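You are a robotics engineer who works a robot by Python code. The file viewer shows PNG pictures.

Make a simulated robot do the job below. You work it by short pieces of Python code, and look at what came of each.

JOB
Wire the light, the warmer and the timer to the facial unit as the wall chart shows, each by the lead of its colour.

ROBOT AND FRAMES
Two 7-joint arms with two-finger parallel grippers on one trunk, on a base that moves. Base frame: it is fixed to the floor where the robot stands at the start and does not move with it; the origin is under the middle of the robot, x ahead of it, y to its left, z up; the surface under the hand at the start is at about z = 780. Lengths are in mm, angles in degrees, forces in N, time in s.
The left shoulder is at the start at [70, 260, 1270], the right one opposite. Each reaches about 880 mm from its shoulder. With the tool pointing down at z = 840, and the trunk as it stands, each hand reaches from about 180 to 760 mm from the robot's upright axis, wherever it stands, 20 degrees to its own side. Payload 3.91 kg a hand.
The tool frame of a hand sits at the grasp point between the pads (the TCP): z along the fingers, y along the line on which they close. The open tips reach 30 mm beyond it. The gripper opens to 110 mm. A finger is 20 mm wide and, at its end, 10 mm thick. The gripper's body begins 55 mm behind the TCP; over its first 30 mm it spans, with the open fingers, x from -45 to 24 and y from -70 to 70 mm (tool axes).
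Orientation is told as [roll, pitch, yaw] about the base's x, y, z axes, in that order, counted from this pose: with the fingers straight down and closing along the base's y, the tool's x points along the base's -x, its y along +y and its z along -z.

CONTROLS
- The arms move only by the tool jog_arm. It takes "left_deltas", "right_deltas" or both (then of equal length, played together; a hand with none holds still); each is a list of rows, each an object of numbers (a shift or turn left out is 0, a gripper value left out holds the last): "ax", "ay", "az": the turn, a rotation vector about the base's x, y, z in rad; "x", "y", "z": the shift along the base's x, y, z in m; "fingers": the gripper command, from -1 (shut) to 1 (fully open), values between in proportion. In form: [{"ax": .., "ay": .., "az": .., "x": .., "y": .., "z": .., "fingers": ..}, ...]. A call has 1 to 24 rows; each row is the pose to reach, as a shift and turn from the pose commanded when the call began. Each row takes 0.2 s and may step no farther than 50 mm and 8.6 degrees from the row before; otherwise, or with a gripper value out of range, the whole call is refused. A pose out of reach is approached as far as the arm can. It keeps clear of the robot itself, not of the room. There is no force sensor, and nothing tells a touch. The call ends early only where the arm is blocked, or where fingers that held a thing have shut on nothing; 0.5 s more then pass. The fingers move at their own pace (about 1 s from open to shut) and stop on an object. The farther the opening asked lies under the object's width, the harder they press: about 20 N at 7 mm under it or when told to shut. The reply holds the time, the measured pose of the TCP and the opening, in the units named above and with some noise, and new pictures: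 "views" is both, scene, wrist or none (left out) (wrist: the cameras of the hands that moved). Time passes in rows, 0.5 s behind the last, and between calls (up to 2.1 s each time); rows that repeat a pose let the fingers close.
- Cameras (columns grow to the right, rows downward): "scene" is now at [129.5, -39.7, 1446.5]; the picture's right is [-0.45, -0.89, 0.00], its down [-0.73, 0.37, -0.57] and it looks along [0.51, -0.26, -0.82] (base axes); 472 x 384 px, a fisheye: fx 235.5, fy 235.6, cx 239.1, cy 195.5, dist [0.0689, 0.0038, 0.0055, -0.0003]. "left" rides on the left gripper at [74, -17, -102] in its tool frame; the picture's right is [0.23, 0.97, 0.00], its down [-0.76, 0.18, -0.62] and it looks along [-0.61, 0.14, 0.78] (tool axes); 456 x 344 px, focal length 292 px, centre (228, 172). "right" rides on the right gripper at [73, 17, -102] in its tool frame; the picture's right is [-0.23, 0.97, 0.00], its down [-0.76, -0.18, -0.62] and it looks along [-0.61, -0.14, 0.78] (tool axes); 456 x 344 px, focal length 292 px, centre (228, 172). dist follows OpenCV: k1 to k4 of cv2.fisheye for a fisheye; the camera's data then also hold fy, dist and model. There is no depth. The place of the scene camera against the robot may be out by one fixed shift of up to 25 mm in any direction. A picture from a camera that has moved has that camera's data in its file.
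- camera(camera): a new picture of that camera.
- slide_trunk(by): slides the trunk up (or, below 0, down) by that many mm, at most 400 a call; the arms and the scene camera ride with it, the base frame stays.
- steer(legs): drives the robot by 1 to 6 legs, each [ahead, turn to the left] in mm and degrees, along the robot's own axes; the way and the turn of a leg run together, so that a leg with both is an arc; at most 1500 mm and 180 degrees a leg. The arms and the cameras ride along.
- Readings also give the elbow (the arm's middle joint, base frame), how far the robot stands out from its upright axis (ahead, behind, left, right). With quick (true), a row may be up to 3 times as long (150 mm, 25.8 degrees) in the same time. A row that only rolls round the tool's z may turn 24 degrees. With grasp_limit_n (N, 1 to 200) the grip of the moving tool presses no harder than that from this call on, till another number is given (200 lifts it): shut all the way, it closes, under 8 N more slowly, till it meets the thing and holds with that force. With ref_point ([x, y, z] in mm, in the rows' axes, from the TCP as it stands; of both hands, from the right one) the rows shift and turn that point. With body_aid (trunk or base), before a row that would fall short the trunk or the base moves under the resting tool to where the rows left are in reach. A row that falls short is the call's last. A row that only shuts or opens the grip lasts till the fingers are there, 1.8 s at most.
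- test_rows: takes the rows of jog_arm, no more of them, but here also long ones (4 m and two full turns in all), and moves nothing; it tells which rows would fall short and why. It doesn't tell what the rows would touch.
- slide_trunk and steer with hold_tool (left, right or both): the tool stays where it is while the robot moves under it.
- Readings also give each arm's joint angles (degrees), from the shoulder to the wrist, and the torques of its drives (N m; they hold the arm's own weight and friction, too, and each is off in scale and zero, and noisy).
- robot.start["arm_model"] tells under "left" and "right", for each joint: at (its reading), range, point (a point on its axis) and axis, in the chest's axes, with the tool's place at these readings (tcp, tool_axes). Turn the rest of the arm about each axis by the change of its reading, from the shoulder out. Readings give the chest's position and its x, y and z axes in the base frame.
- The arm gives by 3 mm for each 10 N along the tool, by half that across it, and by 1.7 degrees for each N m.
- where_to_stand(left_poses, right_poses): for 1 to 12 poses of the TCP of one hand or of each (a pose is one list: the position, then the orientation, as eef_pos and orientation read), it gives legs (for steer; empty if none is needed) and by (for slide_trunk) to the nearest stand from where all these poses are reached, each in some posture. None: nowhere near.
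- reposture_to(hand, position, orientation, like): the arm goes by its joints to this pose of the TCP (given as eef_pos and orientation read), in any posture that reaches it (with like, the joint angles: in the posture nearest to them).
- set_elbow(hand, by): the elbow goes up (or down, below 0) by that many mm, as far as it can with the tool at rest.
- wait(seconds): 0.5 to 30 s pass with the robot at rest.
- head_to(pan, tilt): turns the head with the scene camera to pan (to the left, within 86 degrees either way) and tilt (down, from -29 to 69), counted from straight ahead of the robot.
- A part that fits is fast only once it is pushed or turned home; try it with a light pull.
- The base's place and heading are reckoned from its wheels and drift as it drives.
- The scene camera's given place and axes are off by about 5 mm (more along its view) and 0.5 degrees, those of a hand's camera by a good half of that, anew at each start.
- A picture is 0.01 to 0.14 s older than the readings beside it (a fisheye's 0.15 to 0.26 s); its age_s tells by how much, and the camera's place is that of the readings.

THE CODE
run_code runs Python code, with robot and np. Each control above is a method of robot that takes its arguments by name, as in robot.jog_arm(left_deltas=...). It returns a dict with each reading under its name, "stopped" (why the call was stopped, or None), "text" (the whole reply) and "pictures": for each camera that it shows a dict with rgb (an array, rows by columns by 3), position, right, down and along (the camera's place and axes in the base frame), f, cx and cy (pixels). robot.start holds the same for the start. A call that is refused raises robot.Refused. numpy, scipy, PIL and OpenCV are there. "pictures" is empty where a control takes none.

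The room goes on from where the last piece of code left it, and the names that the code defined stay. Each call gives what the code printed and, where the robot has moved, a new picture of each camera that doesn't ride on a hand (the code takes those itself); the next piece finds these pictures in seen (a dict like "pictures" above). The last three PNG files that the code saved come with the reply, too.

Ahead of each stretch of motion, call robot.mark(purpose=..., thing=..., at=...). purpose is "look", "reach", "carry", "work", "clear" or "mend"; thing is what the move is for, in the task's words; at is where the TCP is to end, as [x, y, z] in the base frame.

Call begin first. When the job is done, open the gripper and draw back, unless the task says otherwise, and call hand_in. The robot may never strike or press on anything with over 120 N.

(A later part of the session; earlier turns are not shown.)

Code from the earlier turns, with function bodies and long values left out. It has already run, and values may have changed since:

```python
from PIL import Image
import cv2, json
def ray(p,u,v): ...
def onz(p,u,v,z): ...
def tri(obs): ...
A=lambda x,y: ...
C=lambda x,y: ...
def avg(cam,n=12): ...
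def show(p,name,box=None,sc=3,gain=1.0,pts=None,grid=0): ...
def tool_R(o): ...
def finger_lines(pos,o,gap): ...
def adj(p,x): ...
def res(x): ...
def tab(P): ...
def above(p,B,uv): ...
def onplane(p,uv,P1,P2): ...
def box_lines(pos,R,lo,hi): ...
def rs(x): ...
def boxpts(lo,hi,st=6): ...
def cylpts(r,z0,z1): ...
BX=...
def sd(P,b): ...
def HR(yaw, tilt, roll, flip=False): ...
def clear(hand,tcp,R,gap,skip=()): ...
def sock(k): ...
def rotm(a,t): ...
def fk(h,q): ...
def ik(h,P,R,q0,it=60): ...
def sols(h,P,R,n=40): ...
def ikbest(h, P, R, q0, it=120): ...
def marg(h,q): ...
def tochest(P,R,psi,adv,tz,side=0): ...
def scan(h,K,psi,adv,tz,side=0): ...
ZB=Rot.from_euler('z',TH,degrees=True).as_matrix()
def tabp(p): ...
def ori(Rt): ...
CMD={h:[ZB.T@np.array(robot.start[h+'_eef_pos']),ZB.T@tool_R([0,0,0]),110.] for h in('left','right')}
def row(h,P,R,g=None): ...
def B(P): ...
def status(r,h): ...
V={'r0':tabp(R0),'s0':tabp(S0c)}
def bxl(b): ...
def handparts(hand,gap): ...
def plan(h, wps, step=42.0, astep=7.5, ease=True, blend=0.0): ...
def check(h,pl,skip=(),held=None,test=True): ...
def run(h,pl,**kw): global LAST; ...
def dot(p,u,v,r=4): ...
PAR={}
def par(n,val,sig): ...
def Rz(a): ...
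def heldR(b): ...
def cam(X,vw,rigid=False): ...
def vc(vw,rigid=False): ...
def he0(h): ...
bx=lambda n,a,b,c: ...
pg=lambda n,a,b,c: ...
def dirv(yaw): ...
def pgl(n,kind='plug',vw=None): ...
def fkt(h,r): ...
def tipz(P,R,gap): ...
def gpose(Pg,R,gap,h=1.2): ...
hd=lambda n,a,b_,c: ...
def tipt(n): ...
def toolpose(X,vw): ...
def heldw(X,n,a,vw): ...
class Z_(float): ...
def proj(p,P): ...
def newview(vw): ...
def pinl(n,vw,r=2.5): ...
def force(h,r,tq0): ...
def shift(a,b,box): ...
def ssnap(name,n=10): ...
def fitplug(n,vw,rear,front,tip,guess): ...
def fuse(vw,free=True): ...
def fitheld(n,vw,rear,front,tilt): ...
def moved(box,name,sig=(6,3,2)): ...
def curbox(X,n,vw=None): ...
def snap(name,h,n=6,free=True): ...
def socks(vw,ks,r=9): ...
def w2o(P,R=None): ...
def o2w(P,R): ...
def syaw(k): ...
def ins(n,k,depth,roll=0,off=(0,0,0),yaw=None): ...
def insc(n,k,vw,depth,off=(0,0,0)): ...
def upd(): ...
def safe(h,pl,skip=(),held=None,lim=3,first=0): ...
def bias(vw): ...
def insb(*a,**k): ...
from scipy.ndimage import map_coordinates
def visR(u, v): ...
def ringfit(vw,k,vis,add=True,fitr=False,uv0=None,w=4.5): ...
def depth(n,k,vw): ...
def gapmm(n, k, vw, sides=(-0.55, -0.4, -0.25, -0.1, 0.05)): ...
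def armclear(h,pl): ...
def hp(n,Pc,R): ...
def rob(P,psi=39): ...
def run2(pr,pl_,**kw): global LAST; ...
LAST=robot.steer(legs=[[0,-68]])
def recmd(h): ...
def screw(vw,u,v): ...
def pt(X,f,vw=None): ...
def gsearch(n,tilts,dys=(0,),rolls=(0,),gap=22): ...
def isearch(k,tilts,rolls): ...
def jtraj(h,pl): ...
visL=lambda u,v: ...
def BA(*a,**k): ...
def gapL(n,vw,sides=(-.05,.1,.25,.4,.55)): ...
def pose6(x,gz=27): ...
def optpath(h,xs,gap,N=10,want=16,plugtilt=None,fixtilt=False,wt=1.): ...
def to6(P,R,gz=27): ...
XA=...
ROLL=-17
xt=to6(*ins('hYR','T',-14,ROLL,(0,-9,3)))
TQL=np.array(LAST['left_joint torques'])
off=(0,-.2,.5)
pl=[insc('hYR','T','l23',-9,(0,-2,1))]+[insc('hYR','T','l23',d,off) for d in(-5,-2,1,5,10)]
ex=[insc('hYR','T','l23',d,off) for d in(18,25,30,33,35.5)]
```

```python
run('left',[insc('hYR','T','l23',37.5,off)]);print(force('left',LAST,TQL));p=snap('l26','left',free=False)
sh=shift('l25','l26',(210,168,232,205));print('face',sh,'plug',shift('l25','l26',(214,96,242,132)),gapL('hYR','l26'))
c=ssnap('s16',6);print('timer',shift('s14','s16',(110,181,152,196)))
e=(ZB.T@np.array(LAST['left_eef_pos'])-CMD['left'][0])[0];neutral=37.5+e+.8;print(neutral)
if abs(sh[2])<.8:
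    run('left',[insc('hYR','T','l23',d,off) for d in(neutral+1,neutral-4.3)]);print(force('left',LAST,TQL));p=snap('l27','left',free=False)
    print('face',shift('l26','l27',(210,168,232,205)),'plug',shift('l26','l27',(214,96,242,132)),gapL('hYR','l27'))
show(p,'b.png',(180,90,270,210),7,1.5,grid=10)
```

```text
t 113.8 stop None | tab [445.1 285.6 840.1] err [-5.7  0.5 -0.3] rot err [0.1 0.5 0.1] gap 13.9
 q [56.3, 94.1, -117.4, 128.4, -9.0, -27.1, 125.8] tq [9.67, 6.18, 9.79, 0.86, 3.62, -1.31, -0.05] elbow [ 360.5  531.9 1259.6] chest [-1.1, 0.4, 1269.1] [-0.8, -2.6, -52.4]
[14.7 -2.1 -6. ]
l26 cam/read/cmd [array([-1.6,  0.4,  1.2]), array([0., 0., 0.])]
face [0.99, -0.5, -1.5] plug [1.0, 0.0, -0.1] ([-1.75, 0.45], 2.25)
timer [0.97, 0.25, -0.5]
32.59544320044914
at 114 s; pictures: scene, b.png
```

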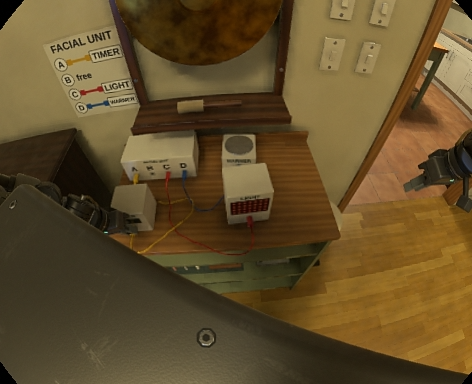

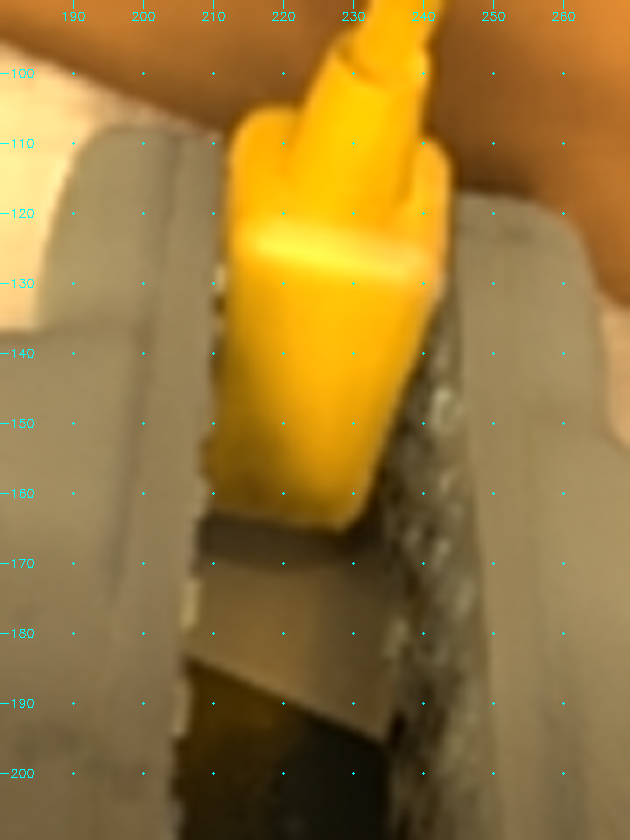

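```python
import matplotlib
```

```text
Traceback (most recent call last):
  File "code93", line 2, in <module>
    import matplotlib
ModuleNotFoundError: No module named 'matplotlib'
at 114 s; pictures: none, as the robot has not moved
```

```python
def prof(n,vw,sides):
    c=cam(PAR,vw,True);v=V[vw];b=PAR[n];w,l,pn=PAR['plug'];W3=lambda a,y,z:v['tcp']+v['R']@(b[:3]+heldR(b)@[a,y,z])
    zs=np.arange(3,16,.1);img=np.asarray(v['rgb'],float);y=np.mean(sides)
    o=[np.array([map_coordinates(img[...,ch],np.array([proj(c,W3(l/2,y_,z)) for z in zs]).T[::-1],order=3) for ch in range(3)]) for y_ in sides]
    d=(v['R']@heldR(b)).T@(W3(l/2,y,9)-c['position']);return zs,np.mean(o,0),-d[2]/d[0]
im=np.full((1000,1320,3),255,np.uint8)
for i,(n,vw,s_) in enumerate([('hBL','r9',(-2,-1.5,-1)),('hYL','r22',(-2,-1.5,-1)),('hRL','r29',(-2,-1.5,-1)),('hRR','l8',(1,1.5,2)),('hBR','l17',(1,1.5,2)),('hYR','l26',(1,1.5,2))]):
    zs,pr,t=prof(n,vw,s_);x0,y0=(i%3)*440+10,(i//3)*500+470;k=420/pr.max()
    for z in range(3,17):cv2.line(im,(x0+(z-3)*32,y0),(x0+(z-3)*32,y0-430),(215,215,215),1);cv2.putText(im,str(z),(x0+(z-3)*32-5,y0+18),0,.45,(0,0,0),1)
    for ch,col in enumerate(((220,0,0),(0,160,0),(0,0,230))):cv2.polylines(im,[np.c_[x0+(zs-3)*32,y0-pr[ch]*k].astype(np.int32)],False,col,2)
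    cv2.putText(im,'%s %s tan %.2f'%(n,vw,t),(x0+20,y0-440),0,.7,(0,0,0),2)
Image.fromarray(im).save('a.png')
```

```text
at 114 s; pictures: a.png
```

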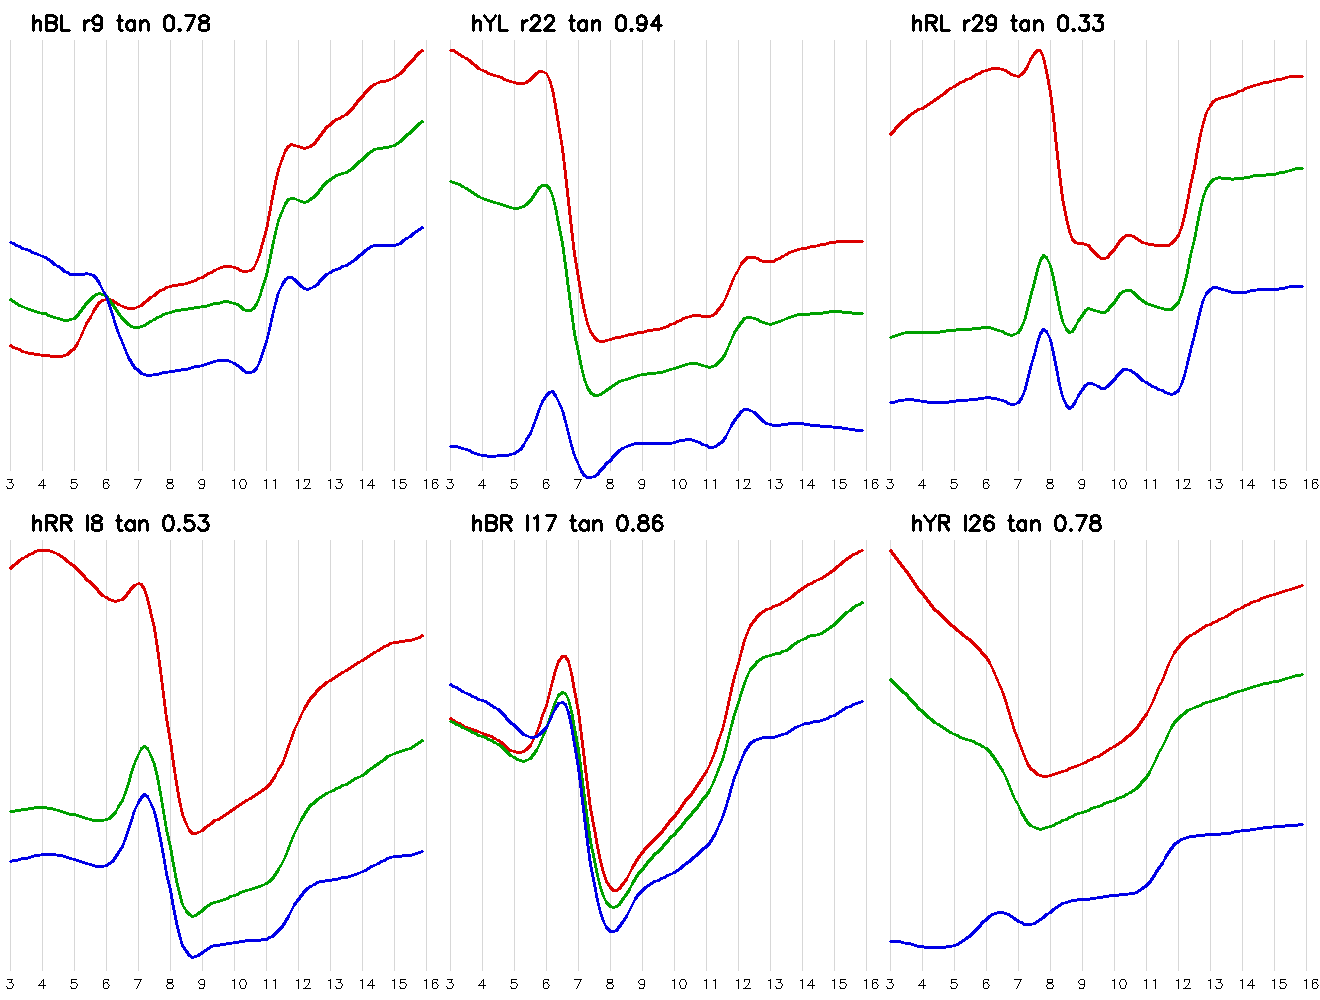

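```python
run('left',[insc('hYR','T','l23',d,off) for d in(neutral+1,neutral-4.6)]);print(force('left',LAST,TQL));p=snap('l27','left',free=False)
print('face',shift('l26','l27',(210,168,232,205)),'plug',shift('l26','l27',(214,96,242,132)),gapL('hYR','l27'))
show(p,'b.png',(180,90,270,210),7,1.5,grid=10)
```

```text
t 114.7 stop None | tab [444.7 285.2 839.6] err [ 3.4  0.2 -0.8] rot err [ 0.1 -0.2  0.3] gap 13.8
 q [55.5, 94.2, -118.1, 129.1, -6.6, -28.4, 124.7] tq [0.94, 5.12, 3.0, 7.6, 0.03, 1.19, -0.11] elbow [ 359.4  530.8 1257.5] chest [1.6, 0.3, 1267.8] [-0.7, -2.8, -52.5]
[-4.3 -2.8 -2.1]
l27 cam/read/cmd [array([-1.3,  0. ,  1.1]), array([0., 0., 0.])]
face [0.99, 0.0, 0.9] plug [0.98, 0.0, -0.0] ([-0.2, 0.85], 1.05)
at 115 s; pictures: scene, b.png
```

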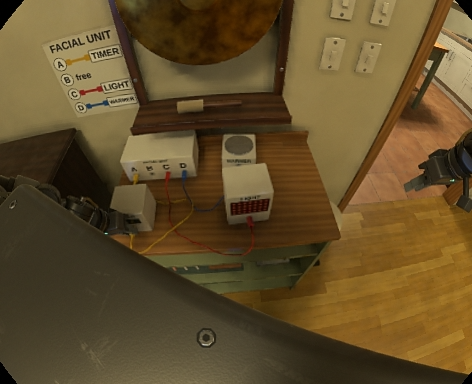

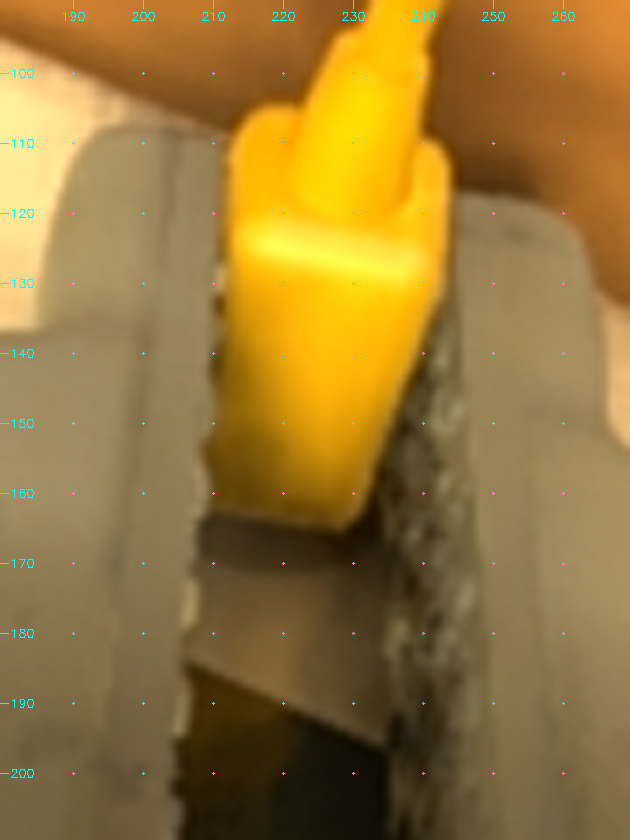

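```python
Pn,Rn,_=insc('hYR','T','l23',neutral+2,off)
pl0=[(Pn,Rn,0.),(Pn,Rn,30.)]
sv=CMD['left'];CMD['left']=[Pn,Rn,30.]
pl1=plan('left',[(Pn-Rn[:,2]*28+[-8,0,0],Rn,45),(np.array([415,250,925.]),HR(-10,13,-17),80),(np.array([420,180,1010.]),HR(-28,12,-15),110)],blend=.8);CMD['left']=sv
print(jtraj('left',pl1),armclear('left',pl1))
if safe('left',pl0+pl1,first=2,lim=8,skip=('table',)):
    robot.mark(purpose='clear',thing='plug of the yellow lead in the timer',at=B(pl1[-1][0]))
    n=len(pl0+pl1);pr=[(CMD['right'][0],CMD['right'][1],26. if i<2 else 110.) for i in range(n)]
    run2(pr,pl0+pl1)
    p=snap('l28','left');show(p,'a.png',None,2.8,1.2)
    c=ssnap('s17');show(c,'c.png',(95,120,345,275),5.2,1.4)
    p=snap('r34','right',free=False)
    for n_,bx_ in dict(timer=(110,181,152,196),light=(228,194,272,210),warm=(232,156,258,163),unit=(125,155,195,172)).items():print(n_,shift('s6','s17',bx_))
```

```text
fail at 4 ((170, 'timer', 0), array([  60.,  101., -104.,  142.,  -31.,  -27.,  132.]))
rows 9 min clear [((9.7, 'timer', 'fing'), 2), ((20.1, 'timer', 'fing'), 3), ((25.0, 'timer', 'fing'), 4)]
left hand would fall short: row 6, 7, 8, 9 (row 6: joint 4 at its end (1 is at the shoulder); short by 18.0 mm and 3.0 degrees; the last pose is in reach with the trunk moved by 100.0 mm; with body_aid the robot looks for a place from which the rows are in reach)
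at 115 s; pictures: scene
```

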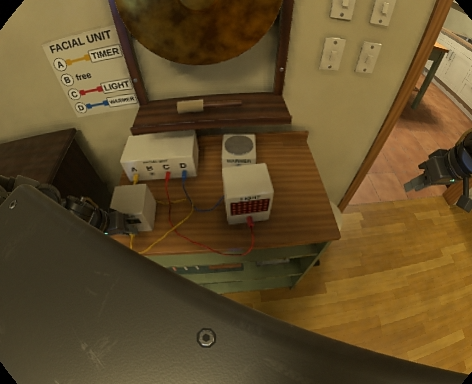

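```python
sv=CMD['left'];CMD['left']=[Pn,Rn,30.]
pl1=plan('left',[(Pn-Rn[:,2]*26+[-3,0,0],Rn,40),(np.array([440,275,925.]),HR(-8,3,-17),60),(np.array([520,190,1020.]),HR(-30,5,-10),110)],blend=.8);CMD['left']=sv
j=jtraj('left',pl1);print(j,armclear('left',pl1))
if safe('left',pl0+pl1,first=2,lim=7,skip=('table',)) and 'fail' not in j:
    robot.mark(purpose='clear',thing='plug of the yellow lead in the timer',at=B(pl1[-1][0]))
    n=len(pl0+pl1);pr=[(CMD['right'][0],CMD['right'][1],26. if i<2 else 110.) for i in range(n)]
    run2(pr,pl0+pl1)
    p=snap('l28','left');show(p,'a.png',None,2.8,1.2)
    c=ssnap('s17');show(c,'c.png',(95,120,345,275),5.2,1.4)
    for n_,bx_ in dict(timer=(110,181,152,196),light=(228,194,272,210),warm=(232,156,258,163),unit=(125,155,195,172)).items():print(n_,shift('s6','s17',bx_))
```

```text
step 16 margin (0, 5) end [ 83.  78. -78. 132. -84.   5. 143.] ((170, 'timer', 0), array([ 83.,  78., -78., 132., -84.,   5., 143.]))
rows 10 min clear [((6.9, 'timer', 'fing'), 5), ((7.1, 'timer', 'fing'), 2), ((9.5, 'timer', 'fing'), 4)]
every row is in reach
at 115 s; pictures: scene
```

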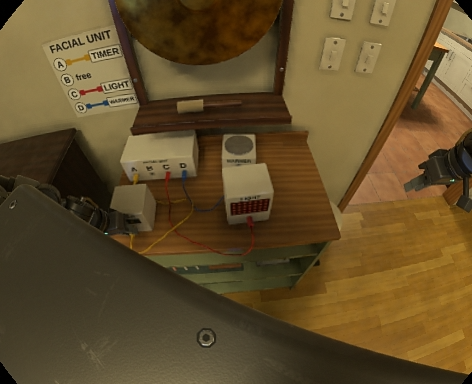

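```python
sv=CMD['left'];CMD['left']=[Pn,Rn,30.]
pl1=plan('left',[(Pn-Rn[:,2]*26+[-5,0,0],Rn,36),(np.array([436,280,945.]),HR(-8,0,-19),55),(np.array([520,190,1025.]),HR(-38,8,-14),110)],blend=.8);CMD['left']=sv
j=jtraj('left',pl1);print(j,armclear('left',pl1))
if safe('left',pl0+pl1,first=2,lim=7,skip=('table',)) and 'fail' not in j:
    robot.mark(purpose='clear',thing='plug of the yellow lead in the timer',at=B(pl1[-1][0]))
    n=len(pl0+pl1);pr=[(CMD['right'][0],CMD['right'][1],26. if i<2 else 110.) for i in range(n)]
    run2(pr,pl0+pl1)
    p=snap('l28','left');show(p,'a.png',None,2.8,1.2)
    c=ssnap('s17');show(c,'c.png',(95,120,345,275),5.2,1.4)
    for n_,bx_ in dict(timer=(110,181,152,196),light=(228,194,272,210),warm=(232,156,258,163),unit=(125,155,195,172)).items():print(n_,shift('s6','s17',bx_))
```

```text
step 15 margin (3, 5) end [ 77.  81. -72. 130. -80.   8. 132.] ((170, 'timer', 0), array([ 77.,  81., -72., 130., -80.,   8., 132.]))
rows 11 min clear [((8.2, 'timer', 'fing'), 2), ((13.3, 'timer', 'fing'), 3), ((14.6, 'timer', 'fing'), 4)]
every row is in reach
t 118.1 stop None | tab [ 383.1 -468.7 1061.4] err [-0.3  0.3  1.1] rot err [-0.1  0.1 -0. ] gap 109.7
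 q [94.4, 41.4, -87.2, 105.5, -76.7, -1.4, 124.3] tq [21.26, -0.07, 8.25, -0.35, 0.58, -0.07, -0.07] elbow [  93.2 -605.2 1292.3] chest [-0.9, -0.6, 1269.7] [-0.8, -2.6, -52.4]
t 118.1 stop None | tab [ 519.   189.3 1023.9] err [-1.  -0.7 -1.1] rot err [-0.1 -0.1  0.2] gap 109.5
 q [74.7, 81.0, -69.0, 130.4, -80.9, 7.4, 131.6] tq [12.64, 1.92, 8.81, 0.65, 0.93, 0.08, -0.01] elbow [ 438.5  478.7 1255.2] chest [-0.9, -0.6, 1269.7] [-0.8, -2.6, -52.4]
l28 cam/read/cmd [array([-0.2, -1.7, -1.1]), array([-1.4, -0.7, -0.7]), array([0., 0., 0.])]
timer [0.96, 0.0, -0.7]
light [0.99, 0.25, -1.3]
warm [0.93, 0.5, -0.5]
unit [0.39, 3.0, 8.0]
at 118 s; pictures: scene, a.png, c.png
```

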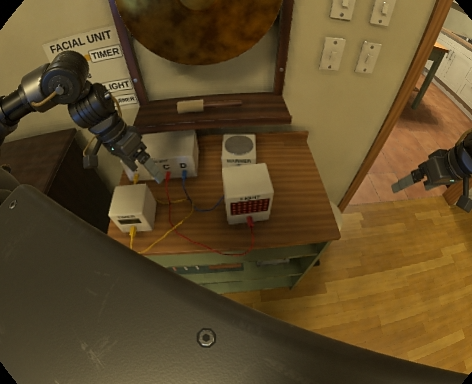

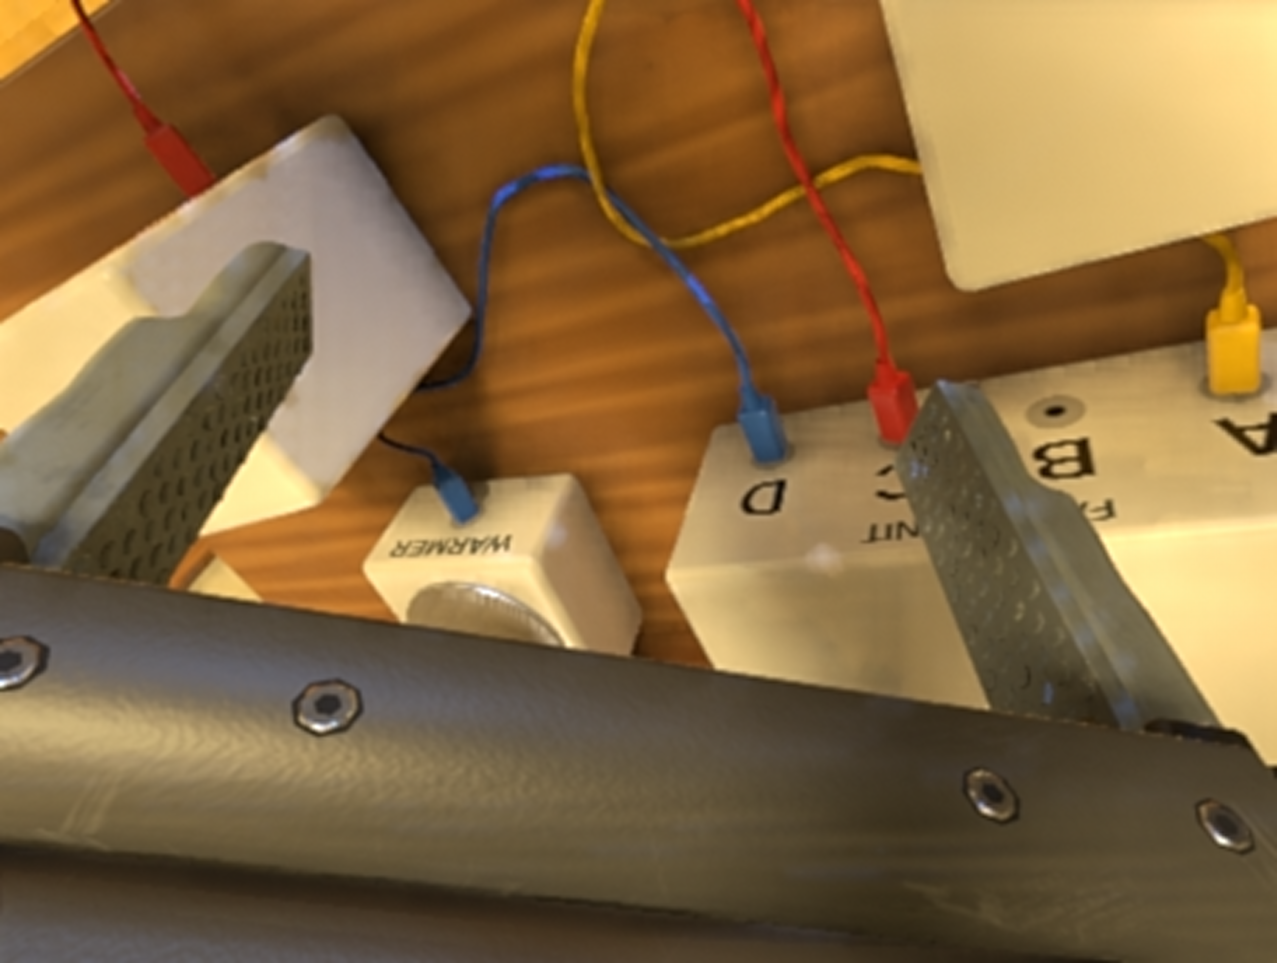

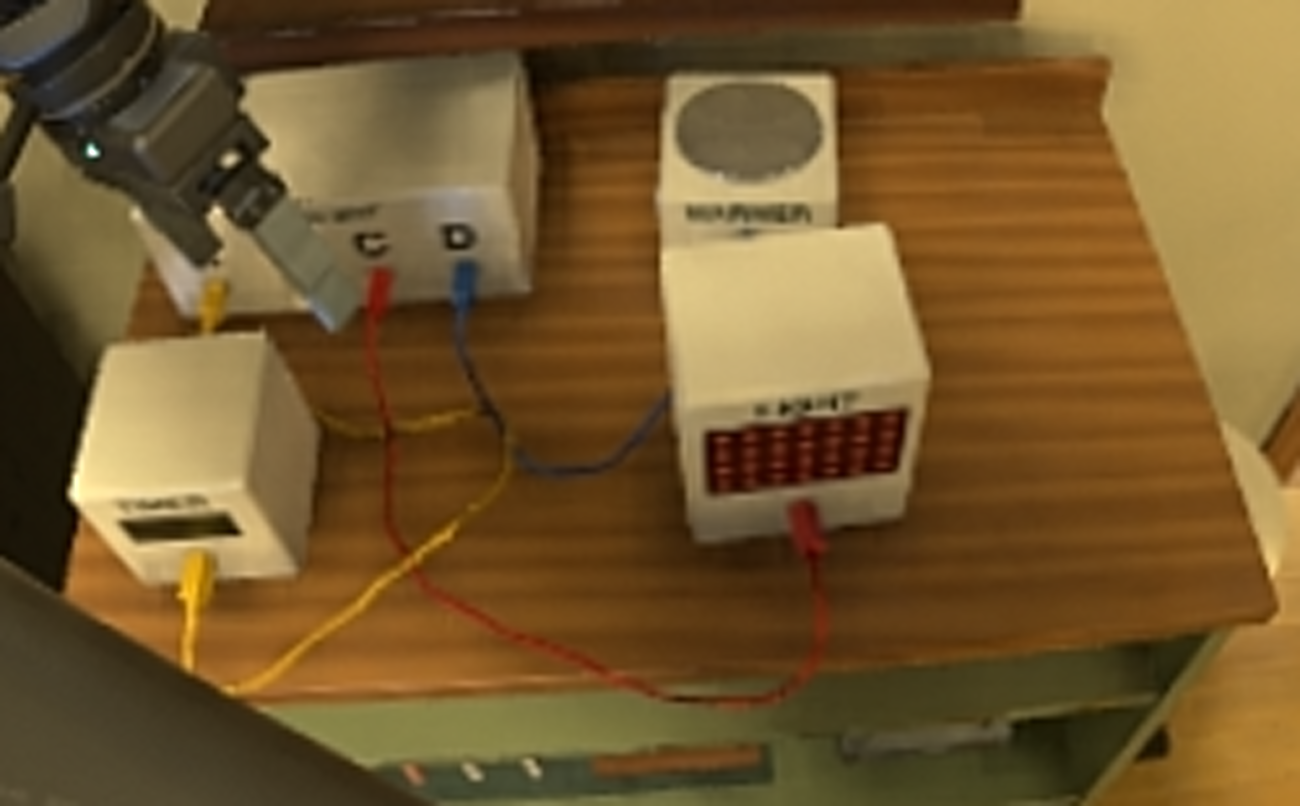

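Request:
hand_in()

```text
Handed in.
```

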